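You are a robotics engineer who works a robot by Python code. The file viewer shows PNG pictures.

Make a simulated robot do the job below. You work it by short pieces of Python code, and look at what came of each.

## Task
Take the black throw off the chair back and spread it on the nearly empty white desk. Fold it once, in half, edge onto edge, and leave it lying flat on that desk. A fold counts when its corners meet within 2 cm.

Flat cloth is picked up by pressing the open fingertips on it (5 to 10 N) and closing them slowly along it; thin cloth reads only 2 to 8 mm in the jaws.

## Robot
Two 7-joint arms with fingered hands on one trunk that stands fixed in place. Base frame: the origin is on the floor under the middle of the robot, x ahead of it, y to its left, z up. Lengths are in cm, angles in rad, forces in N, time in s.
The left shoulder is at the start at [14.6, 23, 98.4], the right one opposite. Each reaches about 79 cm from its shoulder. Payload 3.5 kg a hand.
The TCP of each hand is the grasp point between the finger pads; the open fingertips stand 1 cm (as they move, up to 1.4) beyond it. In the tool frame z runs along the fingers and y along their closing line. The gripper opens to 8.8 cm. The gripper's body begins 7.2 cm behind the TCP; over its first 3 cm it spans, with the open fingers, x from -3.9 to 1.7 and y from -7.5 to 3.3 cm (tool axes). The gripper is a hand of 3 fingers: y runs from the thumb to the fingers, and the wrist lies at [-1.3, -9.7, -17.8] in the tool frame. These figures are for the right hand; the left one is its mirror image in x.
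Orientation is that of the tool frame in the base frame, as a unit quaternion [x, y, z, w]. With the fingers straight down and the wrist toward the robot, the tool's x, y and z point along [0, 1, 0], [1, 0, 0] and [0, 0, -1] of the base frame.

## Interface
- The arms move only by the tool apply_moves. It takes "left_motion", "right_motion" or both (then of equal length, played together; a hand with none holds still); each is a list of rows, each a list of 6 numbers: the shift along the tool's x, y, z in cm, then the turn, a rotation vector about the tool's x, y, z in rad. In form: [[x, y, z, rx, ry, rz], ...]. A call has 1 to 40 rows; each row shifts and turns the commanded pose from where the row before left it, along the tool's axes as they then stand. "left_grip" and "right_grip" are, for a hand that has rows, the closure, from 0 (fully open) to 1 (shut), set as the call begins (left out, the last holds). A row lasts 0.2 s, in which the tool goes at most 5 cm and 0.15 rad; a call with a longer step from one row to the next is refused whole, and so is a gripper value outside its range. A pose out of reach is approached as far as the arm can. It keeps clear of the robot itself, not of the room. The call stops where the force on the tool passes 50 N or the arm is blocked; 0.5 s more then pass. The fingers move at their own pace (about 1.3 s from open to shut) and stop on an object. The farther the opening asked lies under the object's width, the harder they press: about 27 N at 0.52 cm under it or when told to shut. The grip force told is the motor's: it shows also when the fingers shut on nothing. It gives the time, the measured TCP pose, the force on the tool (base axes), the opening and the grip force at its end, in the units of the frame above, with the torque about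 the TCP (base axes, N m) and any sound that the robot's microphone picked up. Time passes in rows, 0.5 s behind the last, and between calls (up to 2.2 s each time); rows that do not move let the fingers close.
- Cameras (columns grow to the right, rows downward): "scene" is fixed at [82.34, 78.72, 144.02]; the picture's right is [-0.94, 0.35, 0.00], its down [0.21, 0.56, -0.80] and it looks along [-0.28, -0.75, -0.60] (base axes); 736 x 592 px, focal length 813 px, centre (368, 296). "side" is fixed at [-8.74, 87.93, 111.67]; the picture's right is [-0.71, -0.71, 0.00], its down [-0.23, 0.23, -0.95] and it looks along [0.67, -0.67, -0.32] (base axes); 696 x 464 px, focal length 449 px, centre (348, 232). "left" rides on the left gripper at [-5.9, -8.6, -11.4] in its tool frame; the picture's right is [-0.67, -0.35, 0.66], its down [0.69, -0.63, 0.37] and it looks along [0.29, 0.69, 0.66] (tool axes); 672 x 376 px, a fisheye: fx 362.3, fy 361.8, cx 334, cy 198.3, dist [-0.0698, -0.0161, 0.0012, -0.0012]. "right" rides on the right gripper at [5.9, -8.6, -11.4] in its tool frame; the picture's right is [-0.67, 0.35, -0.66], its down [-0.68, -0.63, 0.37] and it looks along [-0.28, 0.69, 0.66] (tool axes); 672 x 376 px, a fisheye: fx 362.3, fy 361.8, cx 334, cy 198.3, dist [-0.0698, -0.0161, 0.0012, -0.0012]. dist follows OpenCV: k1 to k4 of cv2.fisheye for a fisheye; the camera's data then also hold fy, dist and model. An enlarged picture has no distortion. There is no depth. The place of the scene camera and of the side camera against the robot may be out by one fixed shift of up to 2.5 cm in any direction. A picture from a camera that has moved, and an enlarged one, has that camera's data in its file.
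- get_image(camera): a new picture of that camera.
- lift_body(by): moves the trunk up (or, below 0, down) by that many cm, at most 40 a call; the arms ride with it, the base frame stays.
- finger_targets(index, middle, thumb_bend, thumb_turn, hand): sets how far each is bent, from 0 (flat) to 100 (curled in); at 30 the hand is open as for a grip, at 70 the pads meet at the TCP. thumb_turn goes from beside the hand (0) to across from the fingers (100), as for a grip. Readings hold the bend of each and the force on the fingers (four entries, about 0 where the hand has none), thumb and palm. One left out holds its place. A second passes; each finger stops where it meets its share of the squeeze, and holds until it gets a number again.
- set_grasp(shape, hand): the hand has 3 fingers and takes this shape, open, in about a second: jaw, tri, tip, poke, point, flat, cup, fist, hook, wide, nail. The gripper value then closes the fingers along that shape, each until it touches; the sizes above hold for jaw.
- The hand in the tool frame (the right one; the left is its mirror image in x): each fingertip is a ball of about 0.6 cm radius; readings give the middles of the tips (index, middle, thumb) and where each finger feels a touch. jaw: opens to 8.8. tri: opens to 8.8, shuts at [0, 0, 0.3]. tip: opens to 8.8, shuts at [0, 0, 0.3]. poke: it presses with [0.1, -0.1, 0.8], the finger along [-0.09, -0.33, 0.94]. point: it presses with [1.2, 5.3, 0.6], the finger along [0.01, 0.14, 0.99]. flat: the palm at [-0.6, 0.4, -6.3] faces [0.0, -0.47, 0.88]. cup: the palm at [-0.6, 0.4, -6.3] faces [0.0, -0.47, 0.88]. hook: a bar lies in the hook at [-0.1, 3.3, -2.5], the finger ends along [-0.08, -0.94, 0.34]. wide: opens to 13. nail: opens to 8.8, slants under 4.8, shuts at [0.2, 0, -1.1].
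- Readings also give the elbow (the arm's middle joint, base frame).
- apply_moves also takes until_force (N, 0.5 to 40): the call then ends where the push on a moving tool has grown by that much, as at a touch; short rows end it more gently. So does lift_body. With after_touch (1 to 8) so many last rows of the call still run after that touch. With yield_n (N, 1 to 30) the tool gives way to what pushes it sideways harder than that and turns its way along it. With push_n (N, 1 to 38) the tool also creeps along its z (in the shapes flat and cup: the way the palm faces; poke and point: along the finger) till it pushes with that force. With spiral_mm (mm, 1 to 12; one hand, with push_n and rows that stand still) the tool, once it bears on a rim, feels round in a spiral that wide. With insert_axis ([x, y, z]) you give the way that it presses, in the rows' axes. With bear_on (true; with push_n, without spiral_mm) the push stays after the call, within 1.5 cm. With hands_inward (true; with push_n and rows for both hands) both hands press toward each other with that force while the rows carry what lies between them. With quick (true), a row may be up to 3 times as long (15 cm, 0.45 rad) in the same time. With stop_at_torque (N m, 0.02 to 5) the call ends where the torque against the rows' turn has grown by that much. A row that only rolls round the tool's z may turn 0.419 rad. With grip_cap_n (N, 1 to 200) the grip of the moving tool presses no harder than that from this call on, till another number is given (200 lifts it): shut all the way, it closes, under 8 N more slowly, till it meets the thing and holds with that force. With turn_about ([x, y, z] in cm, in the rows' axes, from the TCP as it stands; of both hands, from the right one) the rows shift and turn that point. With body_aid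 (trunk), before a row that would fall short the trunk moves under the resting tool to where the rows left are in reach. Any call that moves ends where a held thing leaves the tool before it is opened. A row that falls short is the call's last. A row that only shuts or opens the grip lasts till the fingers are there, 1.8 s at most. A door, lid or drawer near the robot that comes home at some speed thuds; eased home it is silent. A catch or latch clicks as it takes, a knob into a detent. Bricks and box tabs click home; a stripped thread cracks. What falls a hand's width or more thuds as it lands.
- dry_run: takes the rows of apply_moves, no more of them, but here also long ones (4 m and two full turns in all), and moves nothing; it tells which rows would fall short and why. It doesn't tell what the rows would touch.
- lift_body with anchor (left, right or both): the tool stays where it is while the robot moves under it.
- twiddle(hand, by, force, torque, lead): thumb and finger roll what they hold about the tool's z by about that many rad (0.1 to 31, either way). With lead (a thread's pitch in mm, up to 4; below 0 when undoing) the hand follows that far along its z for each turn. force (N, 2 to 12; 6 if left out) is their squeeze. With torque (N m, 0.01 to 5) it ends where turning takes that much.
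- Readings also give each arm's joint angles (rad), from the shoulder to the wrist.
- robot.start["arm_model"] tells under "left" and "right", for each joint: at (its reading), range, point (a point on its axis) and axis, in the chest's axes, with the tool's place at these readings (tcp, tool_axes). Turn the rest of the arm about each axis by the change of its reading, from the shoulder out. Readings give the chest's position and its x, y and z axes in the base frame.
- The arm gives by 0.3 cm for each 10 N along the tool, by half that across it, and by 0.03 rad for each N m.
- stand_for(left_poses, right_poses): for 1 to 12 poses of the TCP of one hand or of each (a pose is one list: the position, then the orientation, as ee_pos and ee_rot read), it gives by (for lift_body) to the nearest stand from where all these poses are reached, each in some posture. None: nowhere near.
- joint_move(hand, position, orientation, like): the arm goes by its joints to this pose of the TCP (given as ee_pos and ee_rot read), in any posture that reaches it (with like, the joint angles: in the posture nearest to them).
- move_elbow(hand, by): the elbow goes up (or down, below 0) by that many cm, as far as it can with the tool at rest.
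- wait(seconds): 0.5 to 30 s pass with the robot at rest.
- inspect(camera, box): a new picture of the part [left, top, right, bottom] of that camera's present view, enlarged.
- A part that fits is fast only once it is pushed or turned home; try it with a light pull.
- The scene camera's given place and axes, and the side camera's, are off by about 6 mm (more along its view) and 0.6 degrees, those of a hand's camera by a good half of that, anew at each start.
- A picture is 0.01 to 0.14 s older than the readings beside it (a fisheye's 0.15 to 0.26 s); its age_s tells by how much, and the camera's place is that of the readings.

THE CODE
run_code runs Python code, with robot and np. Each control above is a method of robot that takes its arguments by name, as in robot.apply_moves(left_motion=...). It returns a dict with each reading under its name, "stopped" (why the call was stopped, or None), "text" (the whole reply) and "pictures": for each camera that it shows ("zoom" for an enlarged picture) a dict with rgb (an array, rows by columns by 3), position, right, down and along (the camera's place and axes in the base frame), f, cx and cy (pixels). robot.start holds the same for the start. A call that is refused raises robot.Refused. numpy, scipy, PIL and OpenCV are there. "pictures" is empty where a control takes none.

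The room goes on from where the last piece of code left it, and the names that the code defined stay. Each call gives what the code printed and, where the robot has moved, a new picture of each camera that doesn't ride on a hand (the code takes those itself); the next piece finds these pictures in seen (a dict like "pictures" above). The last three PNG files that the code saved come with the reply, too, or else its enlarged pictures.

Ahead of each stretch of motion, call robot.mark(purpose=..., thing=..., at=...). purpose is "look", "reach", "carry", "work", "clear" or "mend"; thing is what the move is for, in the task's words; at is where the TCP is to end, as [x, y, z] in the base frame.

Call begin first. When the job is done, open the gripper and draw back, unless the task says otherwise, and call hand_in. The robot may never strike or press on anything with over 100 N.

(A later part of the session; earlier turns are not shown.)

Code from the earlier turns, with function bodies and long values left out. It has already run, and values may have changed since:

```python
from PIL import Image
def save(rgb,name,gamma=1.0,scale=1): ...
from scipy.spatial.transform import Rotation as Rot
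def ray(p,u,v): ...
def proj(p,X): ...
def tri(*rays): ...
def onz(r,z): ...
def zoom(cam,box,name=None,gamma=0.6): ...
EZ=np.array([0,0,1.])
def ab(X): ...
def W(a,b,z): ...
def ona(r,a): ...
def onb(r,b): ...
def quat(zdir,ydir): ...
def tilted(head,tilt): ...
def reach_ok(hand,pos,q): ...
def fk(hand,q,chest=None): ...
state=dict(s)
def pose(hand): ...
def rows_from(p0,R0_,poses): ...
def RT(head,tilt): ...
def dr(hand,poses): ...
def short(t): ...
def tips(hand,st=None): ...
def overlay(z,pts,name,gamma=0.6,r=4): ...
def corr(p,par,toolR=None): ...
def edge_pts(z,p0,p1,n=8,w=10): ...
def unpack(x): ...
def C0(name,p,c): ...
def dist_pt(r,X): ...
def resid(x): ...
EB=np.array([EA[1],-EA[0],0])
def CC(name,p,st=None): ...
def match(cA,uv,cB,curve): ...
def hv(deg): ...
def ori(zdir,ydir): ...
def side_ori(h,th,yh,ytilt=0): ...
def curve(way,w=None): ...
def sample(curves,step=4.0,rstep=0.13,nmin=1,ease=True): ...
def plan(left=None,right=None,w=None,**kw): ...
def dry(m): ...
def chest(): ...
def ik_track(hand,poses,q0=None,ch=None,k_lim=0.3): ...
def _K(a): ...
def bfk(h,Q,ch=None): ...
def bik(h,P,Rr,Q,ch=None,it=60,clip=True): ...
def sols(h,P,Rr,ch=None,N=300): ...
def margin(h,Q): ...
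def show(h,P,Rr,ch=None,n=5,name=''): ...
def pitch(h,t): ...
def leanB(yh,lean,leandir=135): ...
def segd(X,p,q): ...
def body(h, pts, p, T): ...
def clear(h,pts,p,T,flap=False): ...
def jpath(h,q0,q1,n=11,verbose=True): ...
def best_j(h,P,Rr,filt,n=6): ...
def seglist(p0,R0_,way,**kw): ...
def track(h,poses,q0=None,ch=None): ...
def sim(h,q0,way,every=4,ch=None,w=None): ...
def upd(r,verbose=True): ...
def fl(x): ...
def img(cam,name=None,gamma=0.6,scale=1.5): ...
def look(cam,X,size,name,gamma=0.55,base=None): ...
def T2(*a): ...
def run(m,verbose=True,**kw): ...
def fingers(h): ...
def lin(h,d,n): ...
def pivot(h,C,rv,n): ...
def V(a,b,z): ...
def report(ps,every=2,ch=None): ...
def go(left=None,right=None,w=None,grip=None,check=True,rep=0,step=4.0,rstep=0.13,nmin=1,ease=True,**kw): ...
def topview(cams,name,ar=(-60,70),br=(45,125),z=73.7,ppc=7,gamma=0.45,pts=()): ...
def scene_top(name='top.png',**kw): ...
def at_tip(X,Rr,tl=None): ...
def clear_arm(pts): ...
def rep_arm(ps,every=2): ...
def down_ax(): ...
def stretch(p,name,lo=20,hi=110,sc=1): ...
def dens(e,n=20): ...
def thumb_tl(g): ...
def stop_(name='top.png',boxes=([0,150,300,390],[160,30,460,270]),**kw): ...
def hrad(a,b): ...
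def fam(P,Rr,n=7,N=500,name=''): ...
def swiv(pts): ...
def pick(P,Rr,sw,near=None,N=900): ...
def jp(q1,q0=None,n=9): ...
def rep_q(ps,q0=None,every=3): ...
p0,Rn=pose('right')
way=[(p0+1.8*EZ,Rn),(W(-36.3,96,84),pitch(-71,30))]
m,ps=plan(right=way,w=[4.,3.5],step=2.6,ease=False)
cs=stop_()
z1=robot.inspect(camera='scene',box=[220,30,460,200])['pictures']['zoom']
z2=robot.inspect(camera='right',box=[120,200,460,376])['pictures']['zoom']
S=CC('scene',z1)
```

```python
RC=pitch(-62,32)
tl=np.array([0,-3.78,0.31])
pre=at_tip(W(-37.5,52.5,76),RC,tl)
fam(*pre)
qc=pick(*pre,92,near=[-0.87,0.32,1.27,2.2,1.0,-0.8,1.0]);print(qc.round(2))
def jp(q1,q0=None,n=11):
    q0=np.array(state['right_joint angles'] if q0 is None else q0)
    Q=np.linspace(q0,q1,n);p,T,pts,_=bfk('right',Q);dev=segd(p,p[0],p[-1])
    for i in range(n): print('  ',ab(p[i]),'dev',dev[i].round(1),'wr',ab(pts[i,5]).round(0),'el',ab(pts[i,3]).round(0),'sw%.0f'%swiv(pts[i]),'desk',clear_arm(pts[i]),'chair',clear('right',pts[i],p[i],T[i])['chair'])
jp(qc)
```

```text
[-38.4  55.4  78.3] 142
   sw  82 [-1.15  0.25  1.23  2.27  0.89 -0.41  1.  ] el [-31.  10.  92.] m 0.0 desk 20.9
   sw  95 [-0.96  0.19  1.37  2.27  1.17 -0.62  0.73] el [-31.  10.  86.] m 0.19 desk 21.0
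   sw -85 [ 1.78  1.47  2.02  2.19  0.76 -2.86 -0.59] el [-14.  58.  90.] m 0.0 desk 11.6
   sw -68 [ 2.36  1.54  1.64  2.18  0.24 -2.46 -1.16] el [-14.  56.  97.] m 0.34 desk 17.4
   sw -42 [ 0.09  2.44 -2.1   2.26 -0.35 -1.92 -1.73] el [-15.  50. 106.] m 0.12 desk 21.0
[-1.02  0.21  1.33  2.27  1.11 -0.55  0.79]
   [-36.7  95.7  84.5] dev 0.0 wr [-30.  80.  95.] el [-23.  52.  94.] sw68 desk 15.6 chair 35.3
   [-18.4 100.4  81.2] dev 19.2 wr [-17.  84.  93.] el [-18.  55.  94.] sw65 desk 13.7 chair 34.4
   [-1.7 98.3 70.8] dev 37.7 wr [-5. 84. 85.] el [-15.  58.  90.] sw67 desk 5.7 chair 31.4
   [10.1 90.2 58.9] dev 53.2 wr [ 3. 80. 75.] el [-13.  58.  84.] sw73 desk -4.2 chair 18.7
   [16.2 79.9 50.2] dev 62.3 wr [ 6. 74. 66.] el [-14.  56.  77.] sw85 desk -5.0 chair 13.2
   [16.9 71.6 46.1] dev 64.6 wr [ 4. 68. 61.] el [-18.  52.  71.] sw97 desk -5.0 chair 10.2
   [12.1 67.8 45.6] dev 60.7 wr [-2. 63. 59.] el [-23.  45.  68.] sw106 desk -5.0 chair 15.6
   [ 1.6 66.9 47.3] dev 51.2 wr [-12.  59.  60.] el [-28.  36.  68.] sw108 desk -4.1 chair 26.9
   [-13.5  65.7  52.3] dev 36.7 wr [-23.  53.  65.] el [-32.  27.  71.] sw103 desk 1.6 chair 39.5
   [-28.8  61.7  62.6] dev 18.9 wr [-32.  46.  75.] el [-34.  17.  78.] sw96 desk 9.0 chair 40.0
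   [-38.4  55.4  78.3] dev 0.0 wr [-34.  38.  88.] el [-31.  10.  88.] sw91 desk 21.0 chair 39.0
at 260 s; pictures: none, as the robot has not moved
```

```python
q0=np.array(state['right_joint angles'])
def evalpath(q0,q1,n=21):
    Q=np.linspace(q0,q1,n);p,T,pts,_=bfk('right',Q);dev=segd(p,p[0],p[-1])
    return dev.max(),p[:,2].min(),min(clear_arm(x) for x in pts)
best=[]
for P,Rr in [(W(-36.5,93,86),pitch(-70,30)),(W(-37,90,87),pitch(-70,30)),(W(-37,86,87),pitch(-69,30))]:
    Q,pts=sols('right',P,Rr,N=1200);k=(Q[:,5]<0)&(Q[:,4]>0)&(Q[:,0]<0.6)&(Q[:,2]>-0.3)
    res=sorted([(evalpath(q0,q)+(swiv(p),),tuple(q.round(2))) for q,p in zip(Q[k],pts[k])],key=lambda x:x[1][0])
    print(ab(P))
    for x in res[::max(1,len(res)//7)]: print('  ',np.round(x[0],1),np.array(x[1]))
```

```text
[-36.5  93.   86. ]
   [14.7 76.2  9.6 69.8] [-1.15  1.64  1.38  0.88  1.34 -0.64  1.03]
   [14.7 76.2  9.6 69.8] [-1.15  1.64  1.38  0.88  1.34 -0.64  1.03]
   [14.7 76.2  9.6 69.8] [-1.15  1.64  1.38  0.88  1.34 -0.64  1.03]
   [16.2 78.  11.  84.9] [-0.77  1.61  1.26  0.89  1.23 -0.78  0.97]
   [ 18.5  80.3  10.2 103. ] [-0.38  1.56  1.18  0.9   1.09 -0.92  0.87]
   [ 22.1  84.2   8.4 128.2] [ 0.07  1.48  1.16  0.92  0.89 -1.09  0.72]
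   [ 24.5  84.5   6.8 144.5] [ 0.32  1.42  1.19  0.92  0.75 -1.17  0.6 ]
   [ 27.1  84.5   4.9 161.4] [ 0.56  1.38  1.24  0.93  0.59 -1.23  0.47]
[-37.  90.  87.]
   [20.6 71.   5.7 74.2] [-1.15  1.5   1.45  1.08  1.25 -0.72  1.12]
   [20.6 71.   5.7 74.2] [-1.15  1.5   1.45  1.08  1.25 -0.72  1.12]
   [21.2 72.5  7.  83.2] [-0.96  1.49  1.41  1.08  1.21 -0.81  1.07]
   [21.9 74.   8.3 92.1] [-0.77  1.47  1.38  1.09  1.16 -0.9   1.02]
   [ 24.5  79.1   8.  117.2] [-0.28  1.42  1.32  1.1   1.01 -1.12  0.86]
   [ 26.7  83.4   6.8 135.3] [ 0.03  1.38  1.31  1.1   0.88 -1.24  0.73]
   [ 28.7  84.5   5.6 150.1] [ 0.28  1.34  1.33  1.11  0.76 -1.32  0.61]
   [ 31.5  84.5   3.5 170.2] [ 0.59  1.3   1.36  1.11  0.59 -1.4   0.43]
[-37.  86.  87.]
   [28.3 64.9  1.  76.4] [-1.15  1.34  1.48  1.32  1.18 -0.78  1.21]
   [28.3 64.9  1.  76.4] [-1.15  1.34  1.48  1.32  1.18 -0.78  1.21]
   [28.3 64.9  1.  76.4] [-1.15  1.34  1.48  1.32  1.18 -0.78  1.21]
   [28.6 66.1  2.  82.8] [-1.03  1.33  1.47  1.32  1.17 -0.85  1.16]
   [ 30.2  72.    5.7 108.7] [-0.55  1.3   1.43  1.33  1.08 -1.12  0.99]
   [ 32.1  78.5   5.2 131.6] [-0.15  1.26  1.43  1.33  0.97 -1.33  0.82]
   [ 34.4  84.5   3.8 155.9] [ 0.26  1.22  1.44  1.34  0.81 -1.49  0.62]
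   [ 36.5  84.5   2.3 174.2] [ 0.55  1.2   1.47  1.34  0.66 -1.57  0.44]
at 260 s; pictures: none, as the robot has not moved
```

```python
def trial(way,every=40,name=''):
    m,ps=plan(right=way,step=3);print(name);q=rep_q(ps,every=every);dry(m);return m,ps
trial([(W(-38,78,80),pitch(-120,5)),(W(-38,76,74.2),pitch(-132,0)),(W(-44,64,76),pitch(-135,5))],8,'side');
trial([(W(-38,70,86),pitch(-120,0)),(W(-39,56,76),pitch(-170,-20)),(W(-46,58,75),pitch(-170,-15)),(W(-47,46,75),pitch(-175,0))],8,'corner, fingers under');
trial([(W(-38,70,86),pitch(-70,20)),(W(-38.5,58,75),pitch(-70,25)),(W(-46,58,75),pitch(-75,20)),(W(-47,46,75),pitch(-85,10))],8,'corner, thumb under');
```

```text
side
7 [-37.6  84.   82.9] el [-28.  45.  95.] sw81 [ 2.11  2.33 -1.69  1.23  1.37 -1.4   1.63] e0.0 desk 17.2 chair 36.4
15 [-38.1  75.6  74.2] el [-28.  45.  95.] sw70 [ 2.05  2.33 -1.86  1.26  1.81 -1.79  2.25] e0.0 desk 12.9 chair 36.4
21 [-44.  64.  76.] el [-30.  39.  98.] sw62 [ 1.81  2.57 -1.79  1.66  1.74 -1.71  2.29] e6.9 desk 11.8 chair 36.8
22 rows: ['every row is in reach']
corner, fingers under
7 [-37.2  82.3  85.7] el [-30.  43.  95.] sw87 [ 2.11  2.42 -1.58  1.33  1.4  -1.43  1.54] e0.0 desk 18.8 chair 36.7
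15 [-38.   68.3  85.8] el [-30.  39.  98.] sw83 [ 1.91  2.57 -1.43  1.51  1.99 -2.08  2.17] e2.8 desk 22.5 chair 36.7
23 [-37.8  58.   77.7] el [-30.  39.  99.] sw67 [ 1.81  2.57 -1.66  1.85  2.28 -1.98  2.76] e13.8 desk 13.5 chair 36.7
31 [-47.6  54.9  75. ] el [-24.  40. 106.] sw14 [ 1.1   2.57 -2.01  1.47  2.6  -1.24  2.17] e1.8 desk 13.5 chair 35.6
35 [-47.  46.  75.] el [-19.  43. 109.] sw-9 [ 0.69  2.57 -2.05  1.81  2.61 -0.87  2.06] e3.4 desk 12.5 chair 34.7
36 rows: ['right hand would fall short: row 16, 17, 18, 19, 20, 21, 22, 23, 24, 26, 36 (row 16: joint 2, 6 at its end (1 is at the shoulder); short by 0.6 cm and 0.017 rad; another posture of the arm reaches the last pose; with body_aid the robot looks for a place from which the rows are in reach)']
corner, thumb under
7 [-37.3  81.8  85.8] el [-31.  39.  95.] sw85 [ 2.1   2.57 -1.64  1.47  1.31 -0.93  1.06] e2.4 desk 17.8 chair 37.0
15 [-37.8  65.9  83.7] el [-31.  39.  96.] sw74 [ 1.97  2.57 -1.62  2.51  1.44 -0.94  0.96] e38.6 desk 12.7 chair 36.9
23 [-45.1  58.4  75. ] el [-18.  45. 108.] sw-25 [ 0.49  2.5  -2.19  1.99  1.81  1.08  0.59] e0.0 desk 16.0 chair 34.6
31 [-47.  46.  75.] el [-19.  45. 108.] sw-34 [ 0.5   2.47 -2.51  2.05  1.54  1.17  0.78] e0.0 desk 24.6 chair 34.8
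32 rows: ['right hand would fall short: row 8, 9, 10, 11, 12, 13, 14, 15, 16, 17, 18, 19, 20, 21 (row 8: joint 2 at its end (1 is at the shoulder); short by 0.9 cm and 0.0 rad; another posture of the arm reaches the last pose; with body_aid the robot looks for a place from which the rows are in reach)']
at 260 s; pictures: scene, side
```

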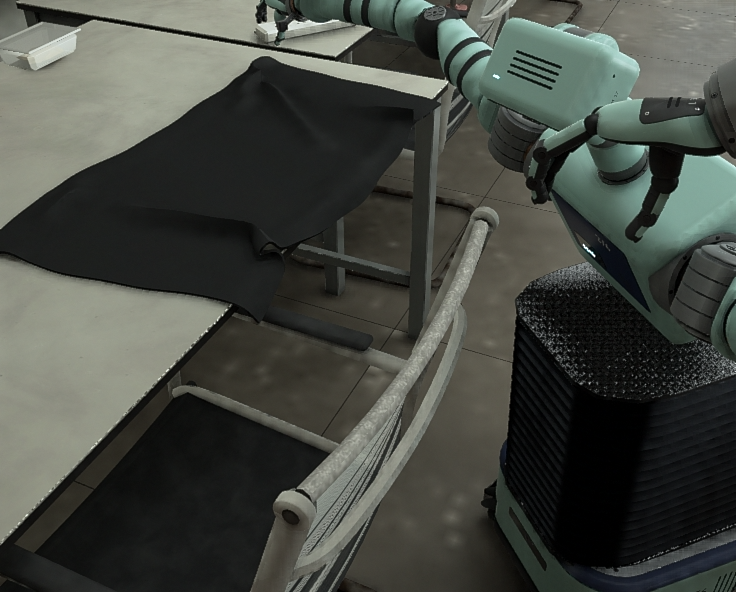

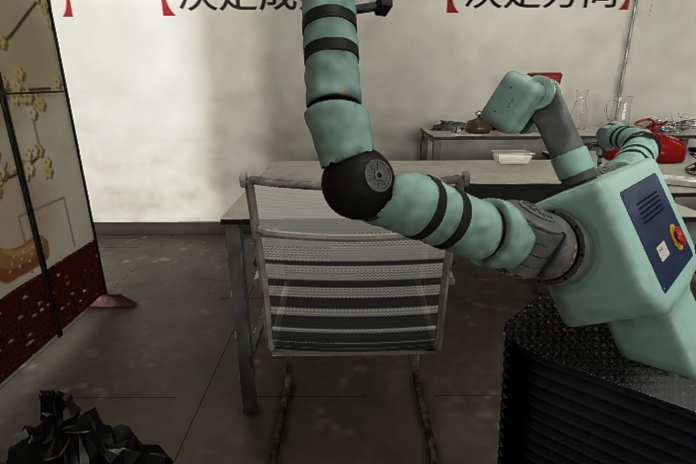

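```python
topview(cs,'top.png',ar=(-55,50),br=(50,112),ppc=8,gamma=0.45)
im=np.array(Image.open('top.png')).astype(float)
g=im.mean(2);A_,B_=np.meshgrid(np.arange(50,-55,-1/8),np.arange(112,50,-1/8))
mk=(g<150)&(g>5)&(B_>60)&(A_>-50)&(A_<44)&(B_<108)
print('area on desk top',mk.sum()/64,'of',89*48)
```

```text
area on desk top 3742.203125 of 4272
at 260 s; pictures: top.png
```

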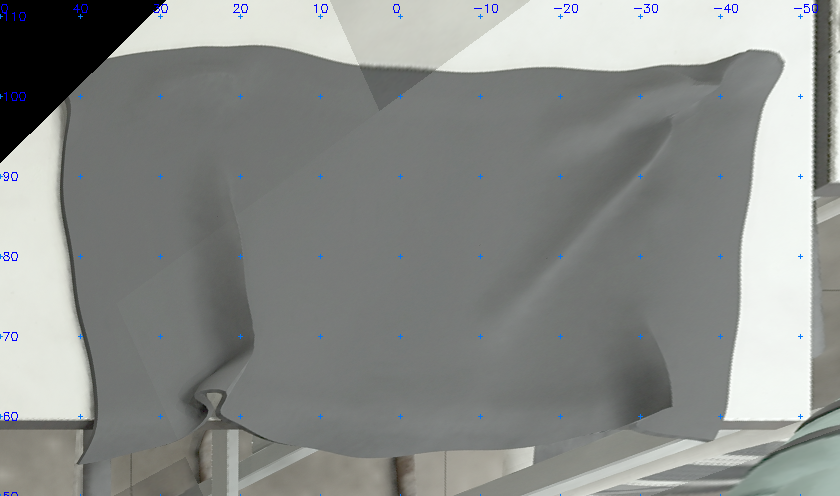

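```python
Rs=pitch(-133,-0.5)
way=[(W(-37.5,83,82.5),pitch(-105,10)),(W(-38.4,75.5,77),Rs),(W(-38.5,75.2,75),Rs)]
robot.mark(purpose='reach',thing='black throw',at=fl(W(-38.5,75.2,74.2)))
m,ps=plan(right=way,step=3.5);rep_q(ps,every=4)
r=go(right=way,step=3.5,grip=0.0);fingers('right')
z2=robot.inspect(camera='right',box=[150,80,450,376])['pictures']['zoom'];save(z2['rgb'],'b.png',0.5,1.2)
```

```text
3 [-37.   88.3  83.6] el [-26.  48.  95.] sw81 [ 2.15  2.23 -1.74  1.05  1.34 -1.2   1.4 ] e0.0 desk 16.8 chair 36.0
7 [-37.8  79.7  81.3] el [-28.  46.  95.] sw82 [ 2.11  2.31 -1.68  1.19  1.61 -1.76  1.91] e0.0 desk 17.4 chair 36.3
11 [-38.5  75.2  75. ] el [-28.  45.  95.] sw73 [ 2.09  2.35 -1.84  1.24  1.81 -1.84  2.25] e0.0 desk 13.9 chair 36.5
stopped: None t 263.9
left [ 58.4  10.6 112.3] F [-0.8, 1.2, -0.4] w 6.29 gf 0.0 q [ 2.47  1.71 -0.69  1.43  2.87 -2.22  0.78] elb [ 54.7 -14.6 100. ]
right [-38.3  75.4  74.9] F [0.0, 0.7, 0.5] w 8.49 gf 0.0 q [ 2.08  2.36 -1.83  1.25  1.81 -1.84  2.25] elb [-28.4  44.7  94.7]
["right joints allow a turn about the tool's z of: [0.698, -2.269]"]
right tips [array([-43.2,  76.1,  74.7]), array([-43.3,  74.5,  74.6]), array([-33.3,  75.3,  74.9])] ff [0.0, 0.1, 0.0, 0.0, 0.1, 0.0] bend [31.0, 30.0, 33.0, 97.0]
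at 264 s; pictures: scene, side, b.png
```

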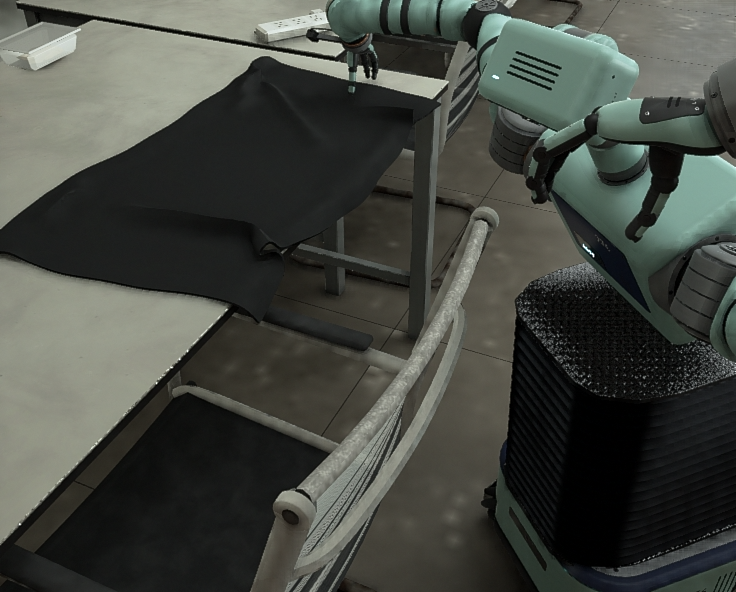

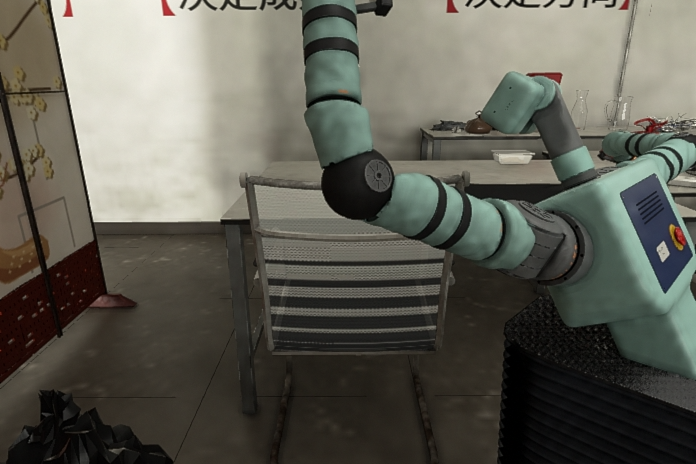

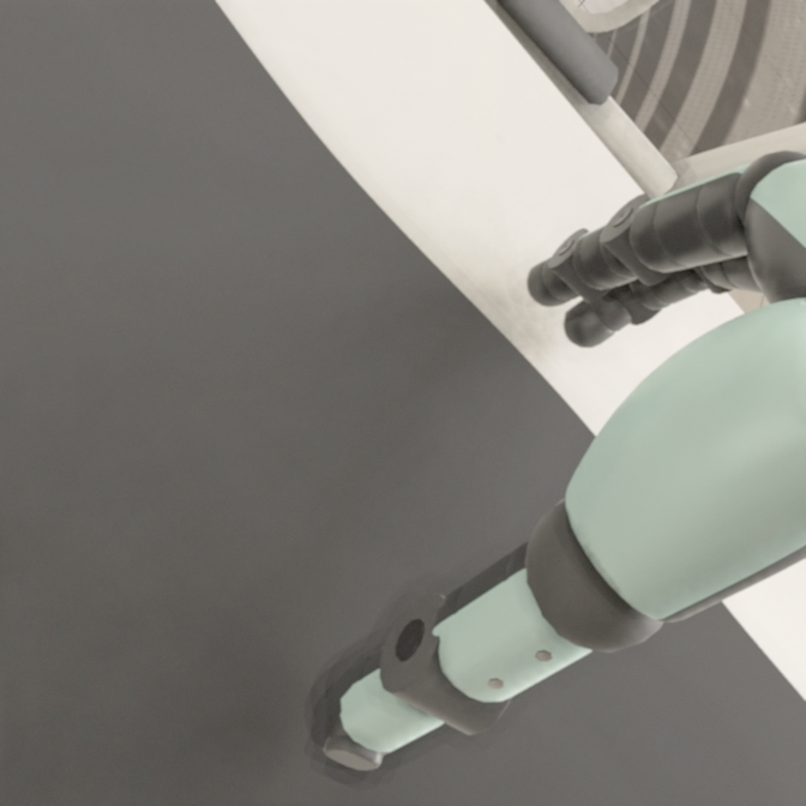

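```python
Z=CC('right',z2);print([ab(onz(ray(Z,u/1.2,v/1.2),73.7)) for u,v in [(400,228),(520,353),(590,432)]])
r=run({'right_motion':lin('right',[0,0,-1.3],4)},until_force=2.5);fingers('right')
r=run({'right_motion':[[0]*6]*14},push_n=5,right_grip=1.0);fingers('right')
z2=robot.inspect(camera='right',box=[180,100,450,370])['pictures']['zoom'];stretch(z2,'b.png',5,110,1.2)
```

```text
[array([-42. ,  79.3,  73.7]), array([-42. ,  75.2,  73.7]), array([-41.8,  72.5,  73.7])]
stopped: stopped in row 4 (right hand): the force on the tool changed by as much as was asked; the commanded pose now lies on the row's line, as far along as the tool got t 265.3
left [ 58.4  10.6 112.3] F [-0.8, -0.9, -0.3] w 6.29 gf 0.0 q [ 2.47  1.71 -0.69  1.43  2.87 -2.22  0.78] elb [ 54.7 -14.6 100. ]
right [-38.4  75.1  74. ] F [0.3, -0.2, 1.2] w 7.92 gf 0.0 q [ 2.08  2.36 -1.86  1.25  1.81 -1.81  2.25] elb [-28.6  44.8  94.8]
["right joints allow a turn about the tool's z of: [0.698, -2.269]", "stopped in row 4 (right hand): the force on the tool changed by as much as was asked; the commanded pose now lies on the row's line, as far along as the tool got"]
right tips [array([-43.3,  75.7,  73.8]), array([-43.4,  74.2,  73.7]), array([-33.3,  75. ,  74. ])] ff [0.0, 0.1, 0.0, 0.0, 0.0, 0.1] bend [31.0, 30.0, 35.0, 97.0]
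stopped: None t 269.2
left [ 58.4  10.5 112.5] F [-0.2, 0.2, 0.4] w 6.29 gf 0.1 q [ 2.47  1.71 -0.69  1.43  2.87 -2.22  0.78] elb [ 54.7 -14.6 100. ]
right [-38.2  75.1  74.2] F [1.1, 1.6, 6.1] w 0.39 gf 27.3 q [ 2.07  2.36 -1.86  1.26  1.81 -1.81  2.25] elb [-28.6  44.8  94.8]
["right joints allow a turn about the tool's z of: [0.698, -2.269]"]
right tips [array([-37.5,  75.5,  74.2]), array([-37.7,  74.3,  74.2]), array([-36. ,  75.2,  74. ])] ff [0.0, 0.1, 0.1, 0.0, 0.0, 0.0] bend [74.0, 74.0, 55.0, 100.0]
at 270 s; pictures: scene, side, b.png
```

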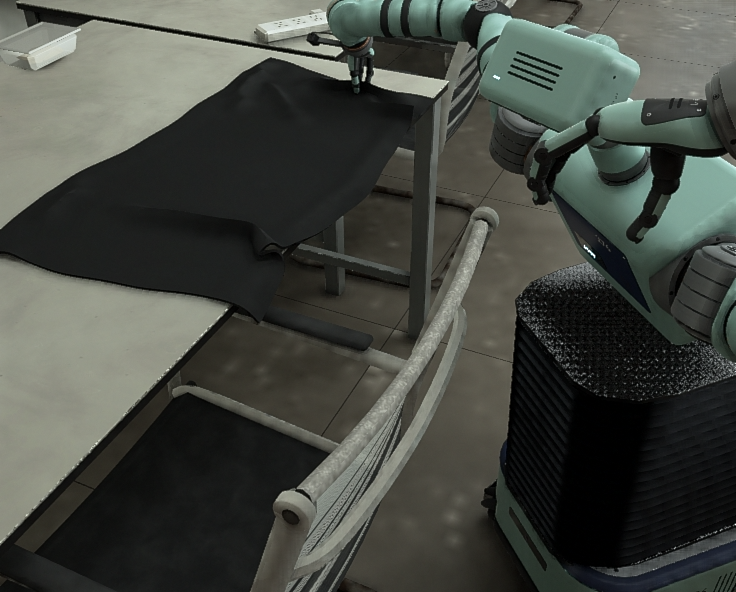

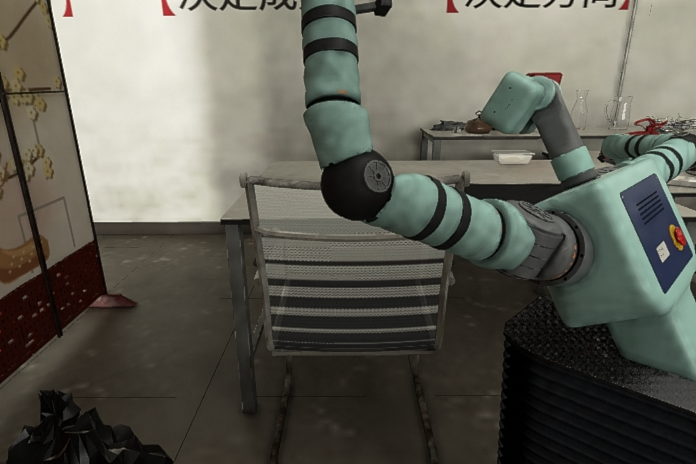

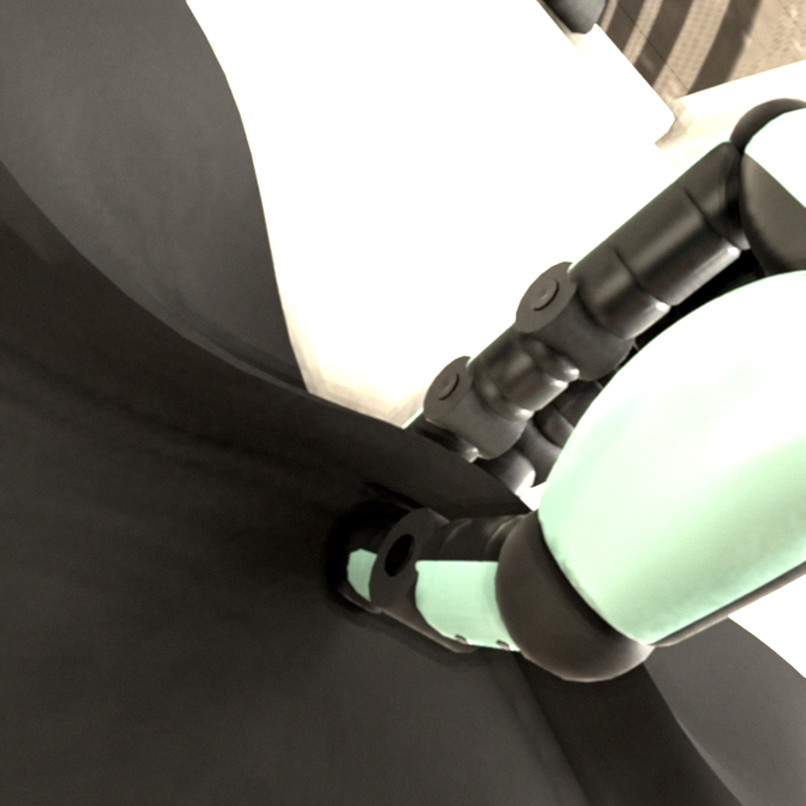

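```python
way=[(W(-39.2,75,75.1),Rs),(W(-43.6,74,75.2),Rs)]
robot.mark(purpose='work',thing='black throw',at=fl(way[-1][0]))
r=go(right=way,step=1.0)
cs=stop_()
z1=robot.inspect(camera='scene',box=[0,40,440,380])['pictures']['zoom'];stretch(z1,'a.png',5,70,1.4)
```

```text
stopped: None t 271.4
left [ 58.3  10.8 112.4] F [0.5, 0.7, -0.3] w 6.29 gf 0.0 q [ 2.46  1.71 -0.69  1.43  2.86 -2.22  0.77] elb [ 55.1 -14.6 100. ]
right [-43.8  74.   75. ] F [0.6, 1.0, -0.2] w 0.0 gf 26.8 q [ 2.08  2.39 -1.88  1.12  1.77 -1.7   2.04] elb [-28.7  43.8  94.7]
["right joints allow a turn about the tool's z of: [0.524, -1.92]"]
at 271 s; pictures: scene, side, top.png, a.png
```

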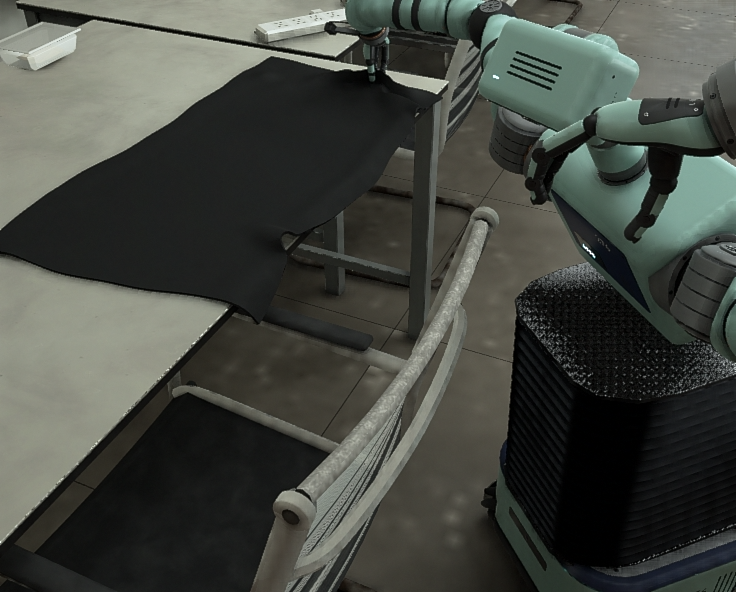

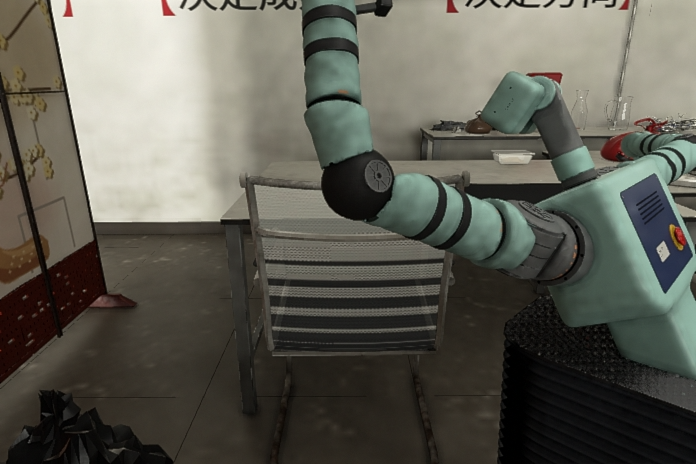

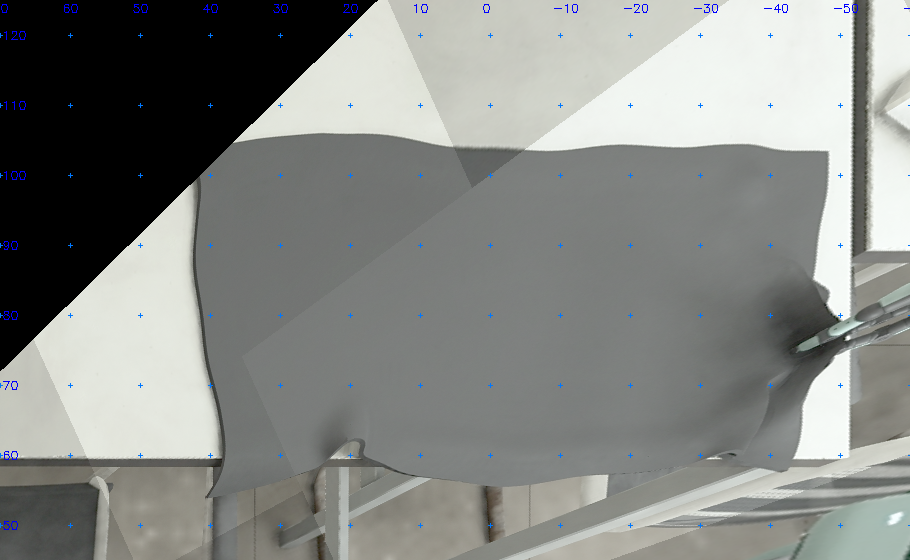

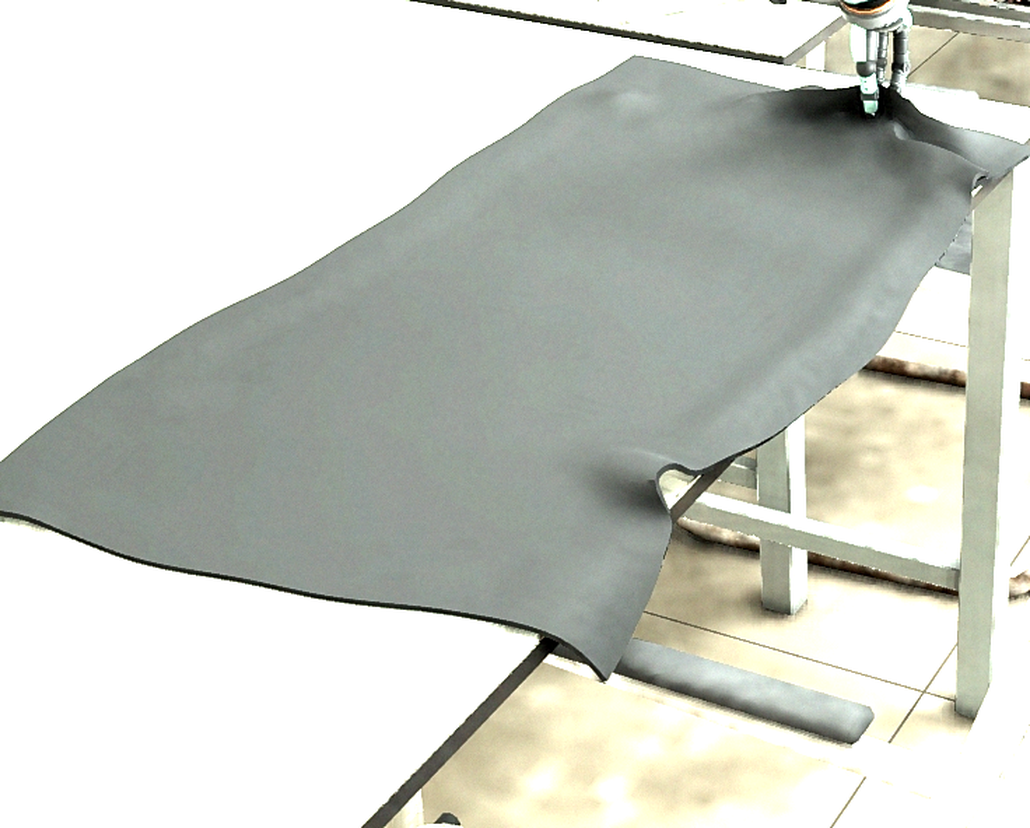

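```python
way=[(W(-42.6,67,75.3),pitch(-130,0)),(W(-40.8,60.8,75.5),pitch(-127,0))]
robot.mark(purpose='work',thing='black throw',at=fl(way[-1][0]))
m,ps=plan(right=way,step=1.2);rep_q(ps,every=4);dry(m)
for hd,pt in [(-127,0),(-140,-10),(-140,-20),(-150,-10)]:
    m,ps=plan(right=[(W(-42.6,67,75.3),pitch((hd-133)/2,pt/2)),(W(-40.8,60.8,75.5),pitch(hd,pt))],step=1.2);print(hd,pt);rep_q(ps,every=40);dry(m)
```

```text
3 [-43.3  70.6  75.1] el [-31.  40.  95.] sw73 [ 2.04  2.52 -1.83  1.33  1.75 -1.73  2.11] e0.0 desk 13.9 chair 36.8
7 [-42.4  66.2  75.3] el [-30.  39.  98.] sw66 [ 1.87  2.57 -1.78  1.59  1.78 -1.65  2.15] e5.2 desk 12.8 chair 36.7
11 [-41.3  62.2  75.5] el [-28.  39. 103.] sw43 [ 1.46  2.57 -1.77  1.82  1.84 -1.29  2.1 ] e9.5 desk 8.8 chair 36.1
13 [-40.8  60.8  75.5] el [-25.  40. 106.] sw30 [ 1.22  2.57 -1.77  1.89  1.89 -1.04  2.04] e10.2 desk 7.2 chair 35.6
14 rows: ['right hand would fall short: row 9, 11, 12, 13, 14 (row 9: joint 2 at its end (1 is at the shoulder); short by 0.6 cm and 0.0 rad; another posture of the arm reaches the last pose; with body_aid the robot looks for a place from which the rows are in reach)']
-127 0
13 [-40.8  60.8  75.5] el [-25.  40. 106.] sw30 [ 1.22  2.57 -1.77  1.89  1.89 -1.04  2.04] e10.2 desk 7.2 chair 35.6
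14 rows: ['right hand would fall short: row 9, 11, 12, 13, 14 (row 9: joint 2 at its end (1 is at the shoulder); short by 0.6 cm and 0.0 rad; another posture of the arm reaches the last pose; with body_aid the robot looks for a place from which the rows are in reach)']
-140 -10
13 [-40.8  60.8  75.5] el [-27.  39. 103.] sw41 [ 1.43  2.57 -1.78  1.71  2.15 -1.36  2.1 ] e8.5 desk 10.3 chair 36.0
14 rows: ['right hand would fall short: row 12, 13, 14 (row 12: joint 2, 5 at its end (1 is at the shoulder); short by 1.0 cm and 0.017 rad; another posture of the arm reaches the last pose; with body_aid the robot looks for a place from which the rows are in reach)']
-140 -20
13 [-40.8  60.8  75.5] el [-28.  39. 102.] sw43 [ 1.49  2.57 -1.83  1.58  2.35 -1.38  1.91] e8.3 desk 11.5 chair 36.1
14 rows: ['right hand would fall short: row 12, 13, 14 (row 12: joint 2, 5 at its end (1 is at the shoulder); short by 0.9 cm and 0.035 rad; another posture of the arm reaches the last pose; with body_aid the robot looks for a place from which the rows are in reach)']
-150 -10
13 [-40.8  60.8  75.5] el [-28.  39. 102.] sw47 [ 1.52  2.57 -1.77  1.65  2.18 -1.55  2.33] e7.3 desk 11.5 chair 36.2
14 rows: ['right hand would fall short: row 13, 14 (row 13: joint 2, 5 at its end (1 is at the shoulder); short by 1.0 cm and 0.017 rad; another posture of the arm reaches the last pose; with body_aid the robot looks for a place from which the rows are in reach)']
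at 271 s; pictures: scene, side
```

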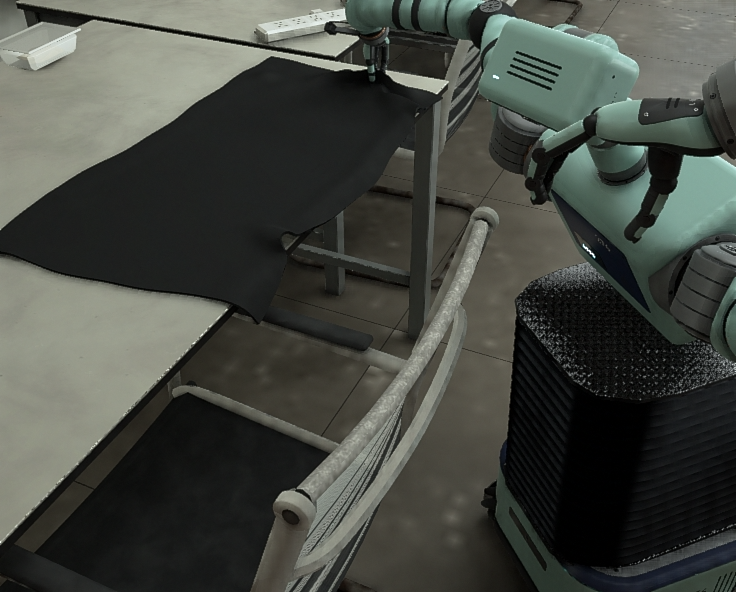

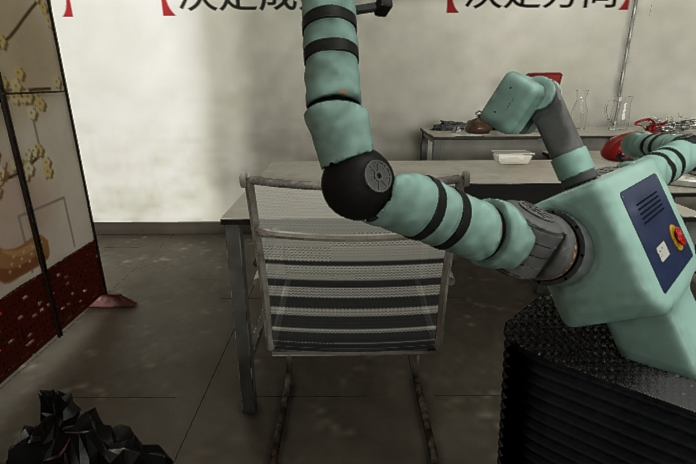

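```python
def lean(hd,t,pt=0): # tool leaned so that the fingertips lead toward -b
    return Rot.from_rotvec(np.radians(t)*np.cross(-EZ,-EB))*pitch(hd,pt)
for t in (20,30):
    way=[(W(-42.8,67.5,75.4),lean(-133,t*0.5)),(W(-41,61,75.7),lean(-133,t))]
    m,ps=plan(right=way,step=1.2);print(t,ab(way[-1][1].apply([0,0,1])*10));rep_q(ps,every=5);dry(m)
```

```text
20 [-0.  -3.4 -9.4]
4 [-43.2  69.7  75.3] el [-30.  42.  95.] sw71 [ 2.01  2.47 -1.83  1.26  1.84 -1.86  2.1 ] e0.0 desk 14.1 chair 36.7
9 [-42.   64.2  75.6] el [-30.  39.  97.] sw68 [ 1.91  2.56 -1.79  1.45  1.97 -2.02  2.18] e0.0 desk 14.1 chair 36.7
13 [-41.   61.   75.7] el [-30.  39.  99.] sw62 [ 1.79  2.57 -1.77  1.56  2.06 -2.04  2.21] e1.8 desk 13.3 chair 36.6
14 rows: ['every row is in reach']
30 [ 0.  -5.  -8.7]
4 [-43.2  69.8  75.3] el [-29.  43.  95.] sw70 [ 2.01  2.43 -1.85  1.2   1.88 -1.9   2.08] e0.0 desk 14.1 chair 36.6
9 [-42.   64.3  75.6] el [-30.  41.  97.] sw65 [ 1.9   2.48 -1.82  1.34  2.05 -2.12  2.15] e0.0 desk 13.6 chair 36.6
13 [-41.   61.   75.7] el [-30.  40.  98.] sw61 [ 1.81  2.5  -1.81  1.44  2.16 -2.22  2.2 ] e0.0 desk 12.9 chair 36.5
14 rows: ['every row is in reach']
at 271 s; pictures: scene, side
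```

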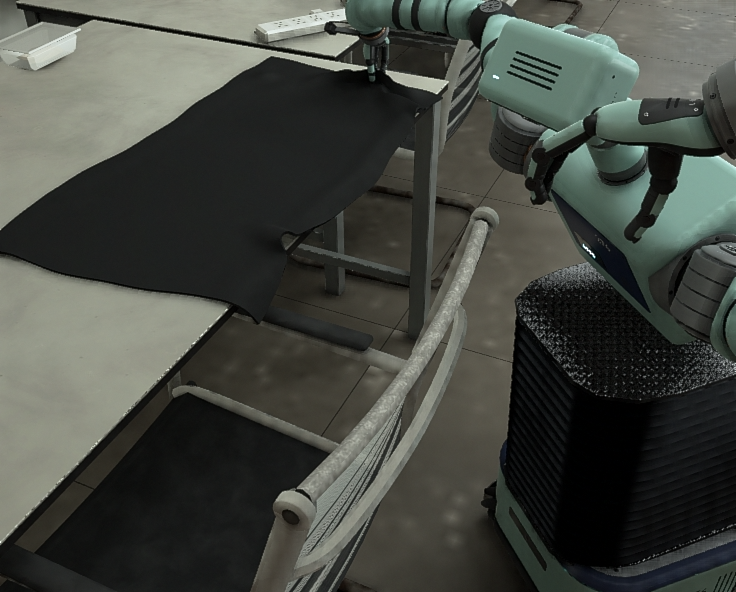

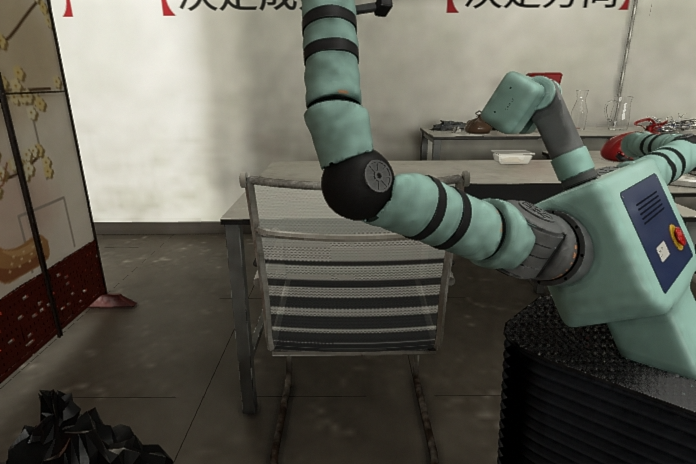

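```python
way=[(W(-42.8,67.5,75.4),lean(-133,14)),(W(-41,61,75.7),lean(-133,27))]
robot.mark(purpose='work',thing='black throw',at=fl(way[-1][0]))
r=go(right=way,step=1.2)
cs=stop_()
z1=robot.inspect(camera='scene',box=[0,40,460,380])['pictures']['zoom'];stretch(z1,'a.png',5,70,1.4)
```

```text
stopped: None t 275.3
left [ 58.3  10.8 112.4] F [0.8, 0.3, 0.2] w 6.29 gf 0.0 q [ 2.46  1.71 -0.69  1.44  2.86 -2.21  0.77] elb [ 55.2 -14.7 100.4]
right [-41.   60.9  75.7] F [1.3, -1.1, -0.3] w 0.0 gf 27.6 q [ 1.83  2.54 -1.8   1.47  2.13 -2.19  2.19] elb [-30.   39.1  97.8]
["right joints allow a turn about the tool's z of: [0.873, -0.175]"]
at 277 s; pictures: scene, side, top.png, a.png
```

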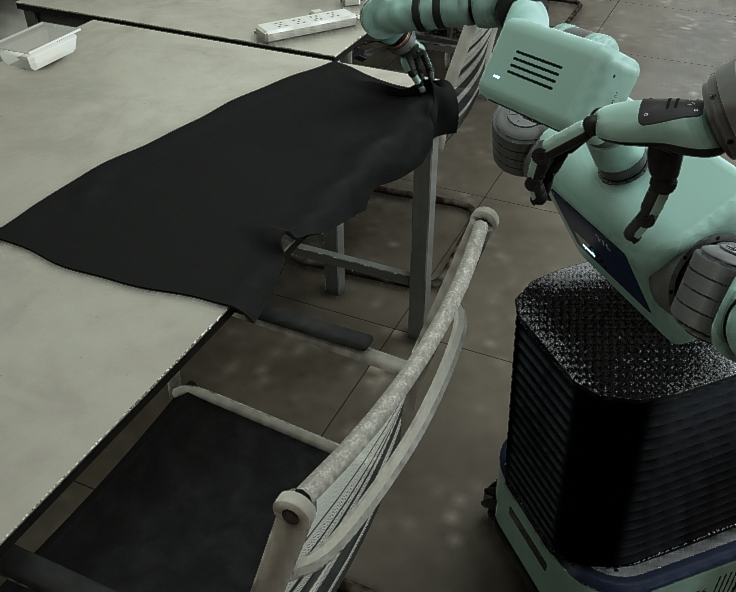

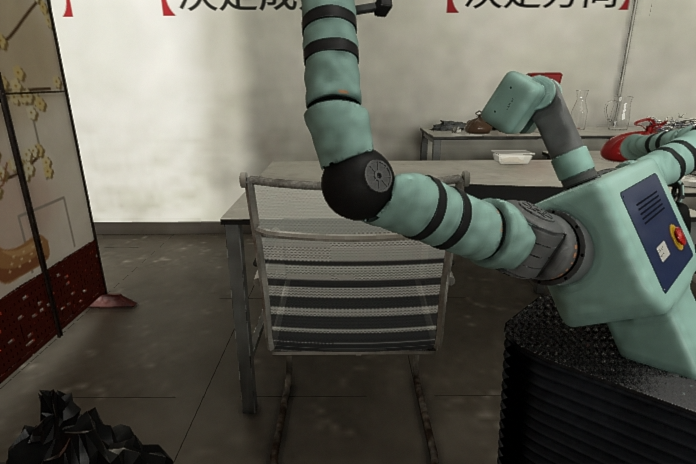

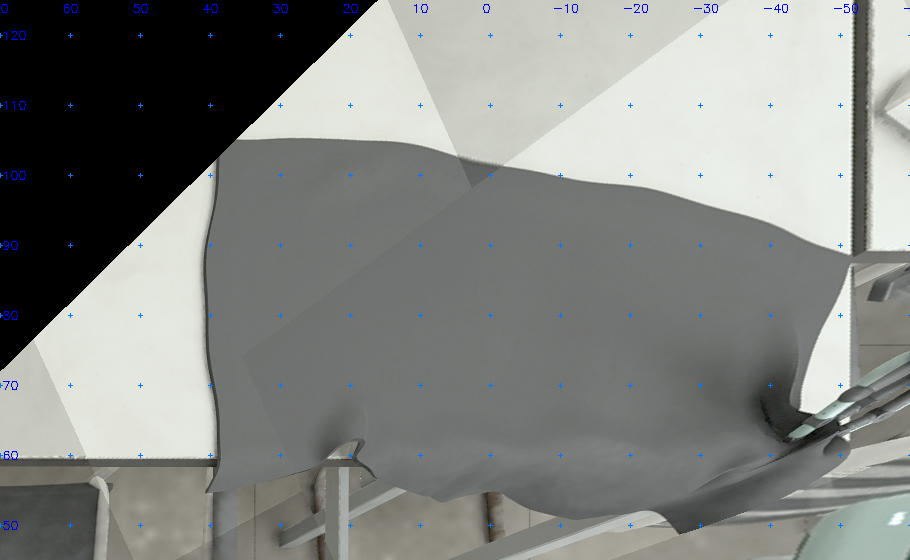

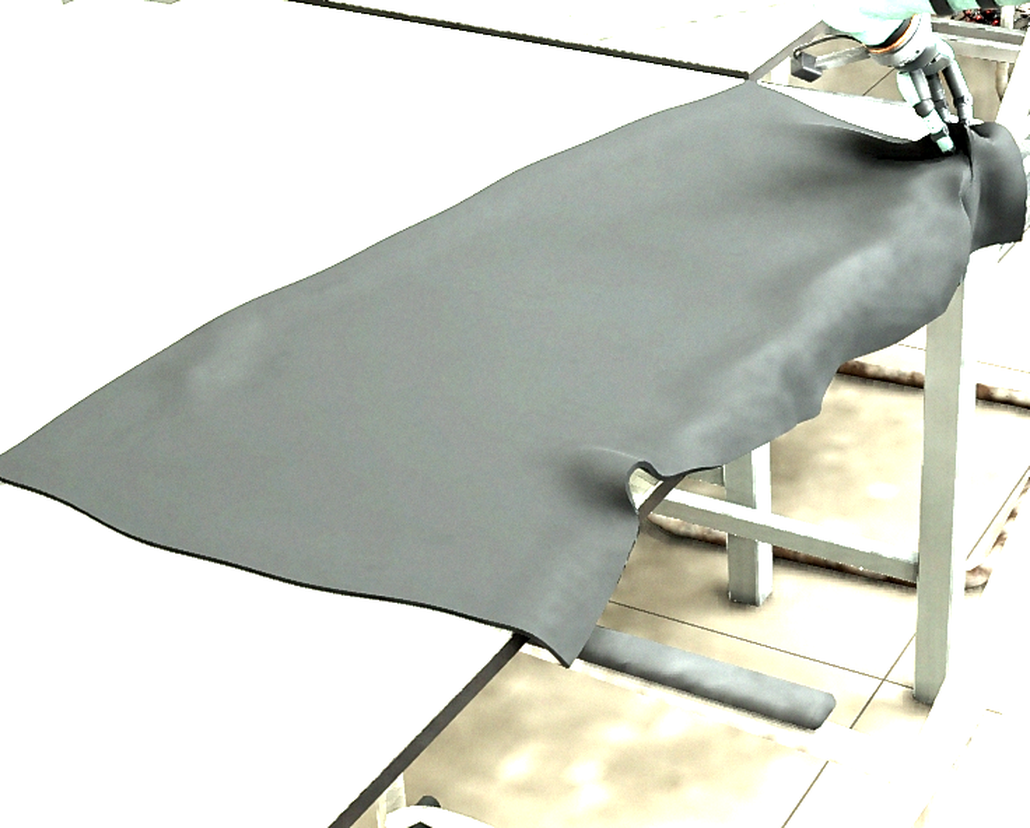

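```python
p0,Rn=pose('right')
RD=pitch(0,35)
tl=np.array([0,-3.78,0.31])
preD=at_tip(W(34.5,51.5,77),RD,tl)
way1=[(p0+1.0*EZ,Rn),(p0+8*EZ+2*EB,lean(-133,22))]
m,ps=plan(right=way1,w=[4.,3.],step=2.6,ease=False);q1_=rep_q(ps,every=3);dry(m)
way2=[(W(-34,78,88),pitch(-105,0)),(W(-10,86,89),pitch(-55,5)),(W(18,76,89),pitch(-10,15)),(W(33,60,85),pitch(5,28)),preD]
pts_=sample([curve([way1[-1]]+way2)],step=4.5,rstep=0.14)[0];print(len(pts_))
qD=rep_q({'right':pts_},q1_)
fam(*at_tip(W(38,57,71.8),RD,tl))
```

```text
2 [-41.   60.9  76. ] el [-30.  40.  98.] sw63 [ 1.82  2.54 -1.79  1.47  2.14 -2.2   2.21] e0.0 desk 13.6 chair 36.6
5 [-41.   61.1  77.4] el [-30.  39.  98.] sw64 [ 1.8   2.55 -1.74  1.47  2.15 -2.22  2.21] e0.0 desk 15.1 chair 36.6
8 [-41.   62.9  83.7] el [-29.  40. 100.] sw68 [ 1.72  2.54 -1.54  1.36  2.23 -2.34  2.19] e0.0 desk 21.5 chair 36.4
9 rows: ['every row is in reach']
33
2 [-39.4  69.2  85.7] el [-29.  42.  98.] sw80 [ 1.86  2.44 -1.44  1.25  2.05 -2.26  2.02] e0.0 desk 22.1 chair 36.4
5 [-36.2  75.4  87.5] el [-28.  44.  97.] sw90 [ 1.98  2.36 -1.37  1.2   1.87 -2.09  1.83] e0.0 desk 21.6 chair 36.2
8 [-30.3  80.8  88.3] el [-27.  46.  96.] sw94 [ 2.08  2.28 -1.36  1.22  1.76 -1.9   1.63] e0.0 desk 20.5 chair 36.0
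11 [-20.7  84.6  88.8] el [-25.  49.  96.] sw95 [ 2.13  2.17 -1.35  1.3   1.74 -1.78  1.45] e0.0 desk 19.5 chair 35.6
14 [-10.3  86.   89. ] el [-23.  51.  96.] sw94 [ 2.16  2.07 -1.36  1.39  1.74 -1.64  1.27] e0.0 desk 18.8 chair 35.1
17 [ 1.1 84.5 89. ] el [-21.  53.  96.] sw92 [ 2.18  1.99 -1.36  1.55  1.73 -1.47  1.18] e0.0 desk 18.4 chair 34.7
20 [13.1 79.7 89. ] el [-18.  55.  96.] sw90 [ 2.19  1.88 -1.35  1.72  1.68 -1.35  1.16] e0.0 desk 18.1 chair 27.6
23 [21.5 72.4 88.7] el [-16.  56.  97.] sw88 [ 2.2   1.8  -1.33  1.94  1.57 -1.27  1.26] e0.0 desk 17.9 chair 21.8
26 [28.7 64.8 86.9] el [-12.  57.  97.] sw84 [ 2.19  1.66 -1.33  2.14  1.33 -1.28  1.56] e0.0 desk 17.3 chair 17.1
29 [34.  58.8 84.3] el [-7. 59. 96.] sw81 [ 2.15  1.47 -1.35  2.25  1.1  -1.42  1.86] e0.0 desk 16.2 chair 13.4
32 [36.6 53.6 79.4] el [ 1. 59. 93.] sw80 [ 2.07  1.22 -1.43  2.33  0.97 -1.83  2.3 ] e0.0 desk 13.4 chair 7.3
 [40.1 59.1 74.2] 133
   sw  46 [ 2.56  1.03 -2.25  2.08  0.69 -1.38  2.62] el [  6.  56. 101.] m 0.32 desk 10.8
   sw  68 [ 2.17  1.17 -1.75  2.09  0.7  -1.5   2.32] el [ 2. 59. 94.] m 0.43 desk 10.4
   sw  92 [ 1.68  1.12 -1.14  2.08  0.67 -1.61  1.99] el [ 0. 60. 84.] m 0.43 desk 4.9
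at 277 s; pictures: scene, side
```

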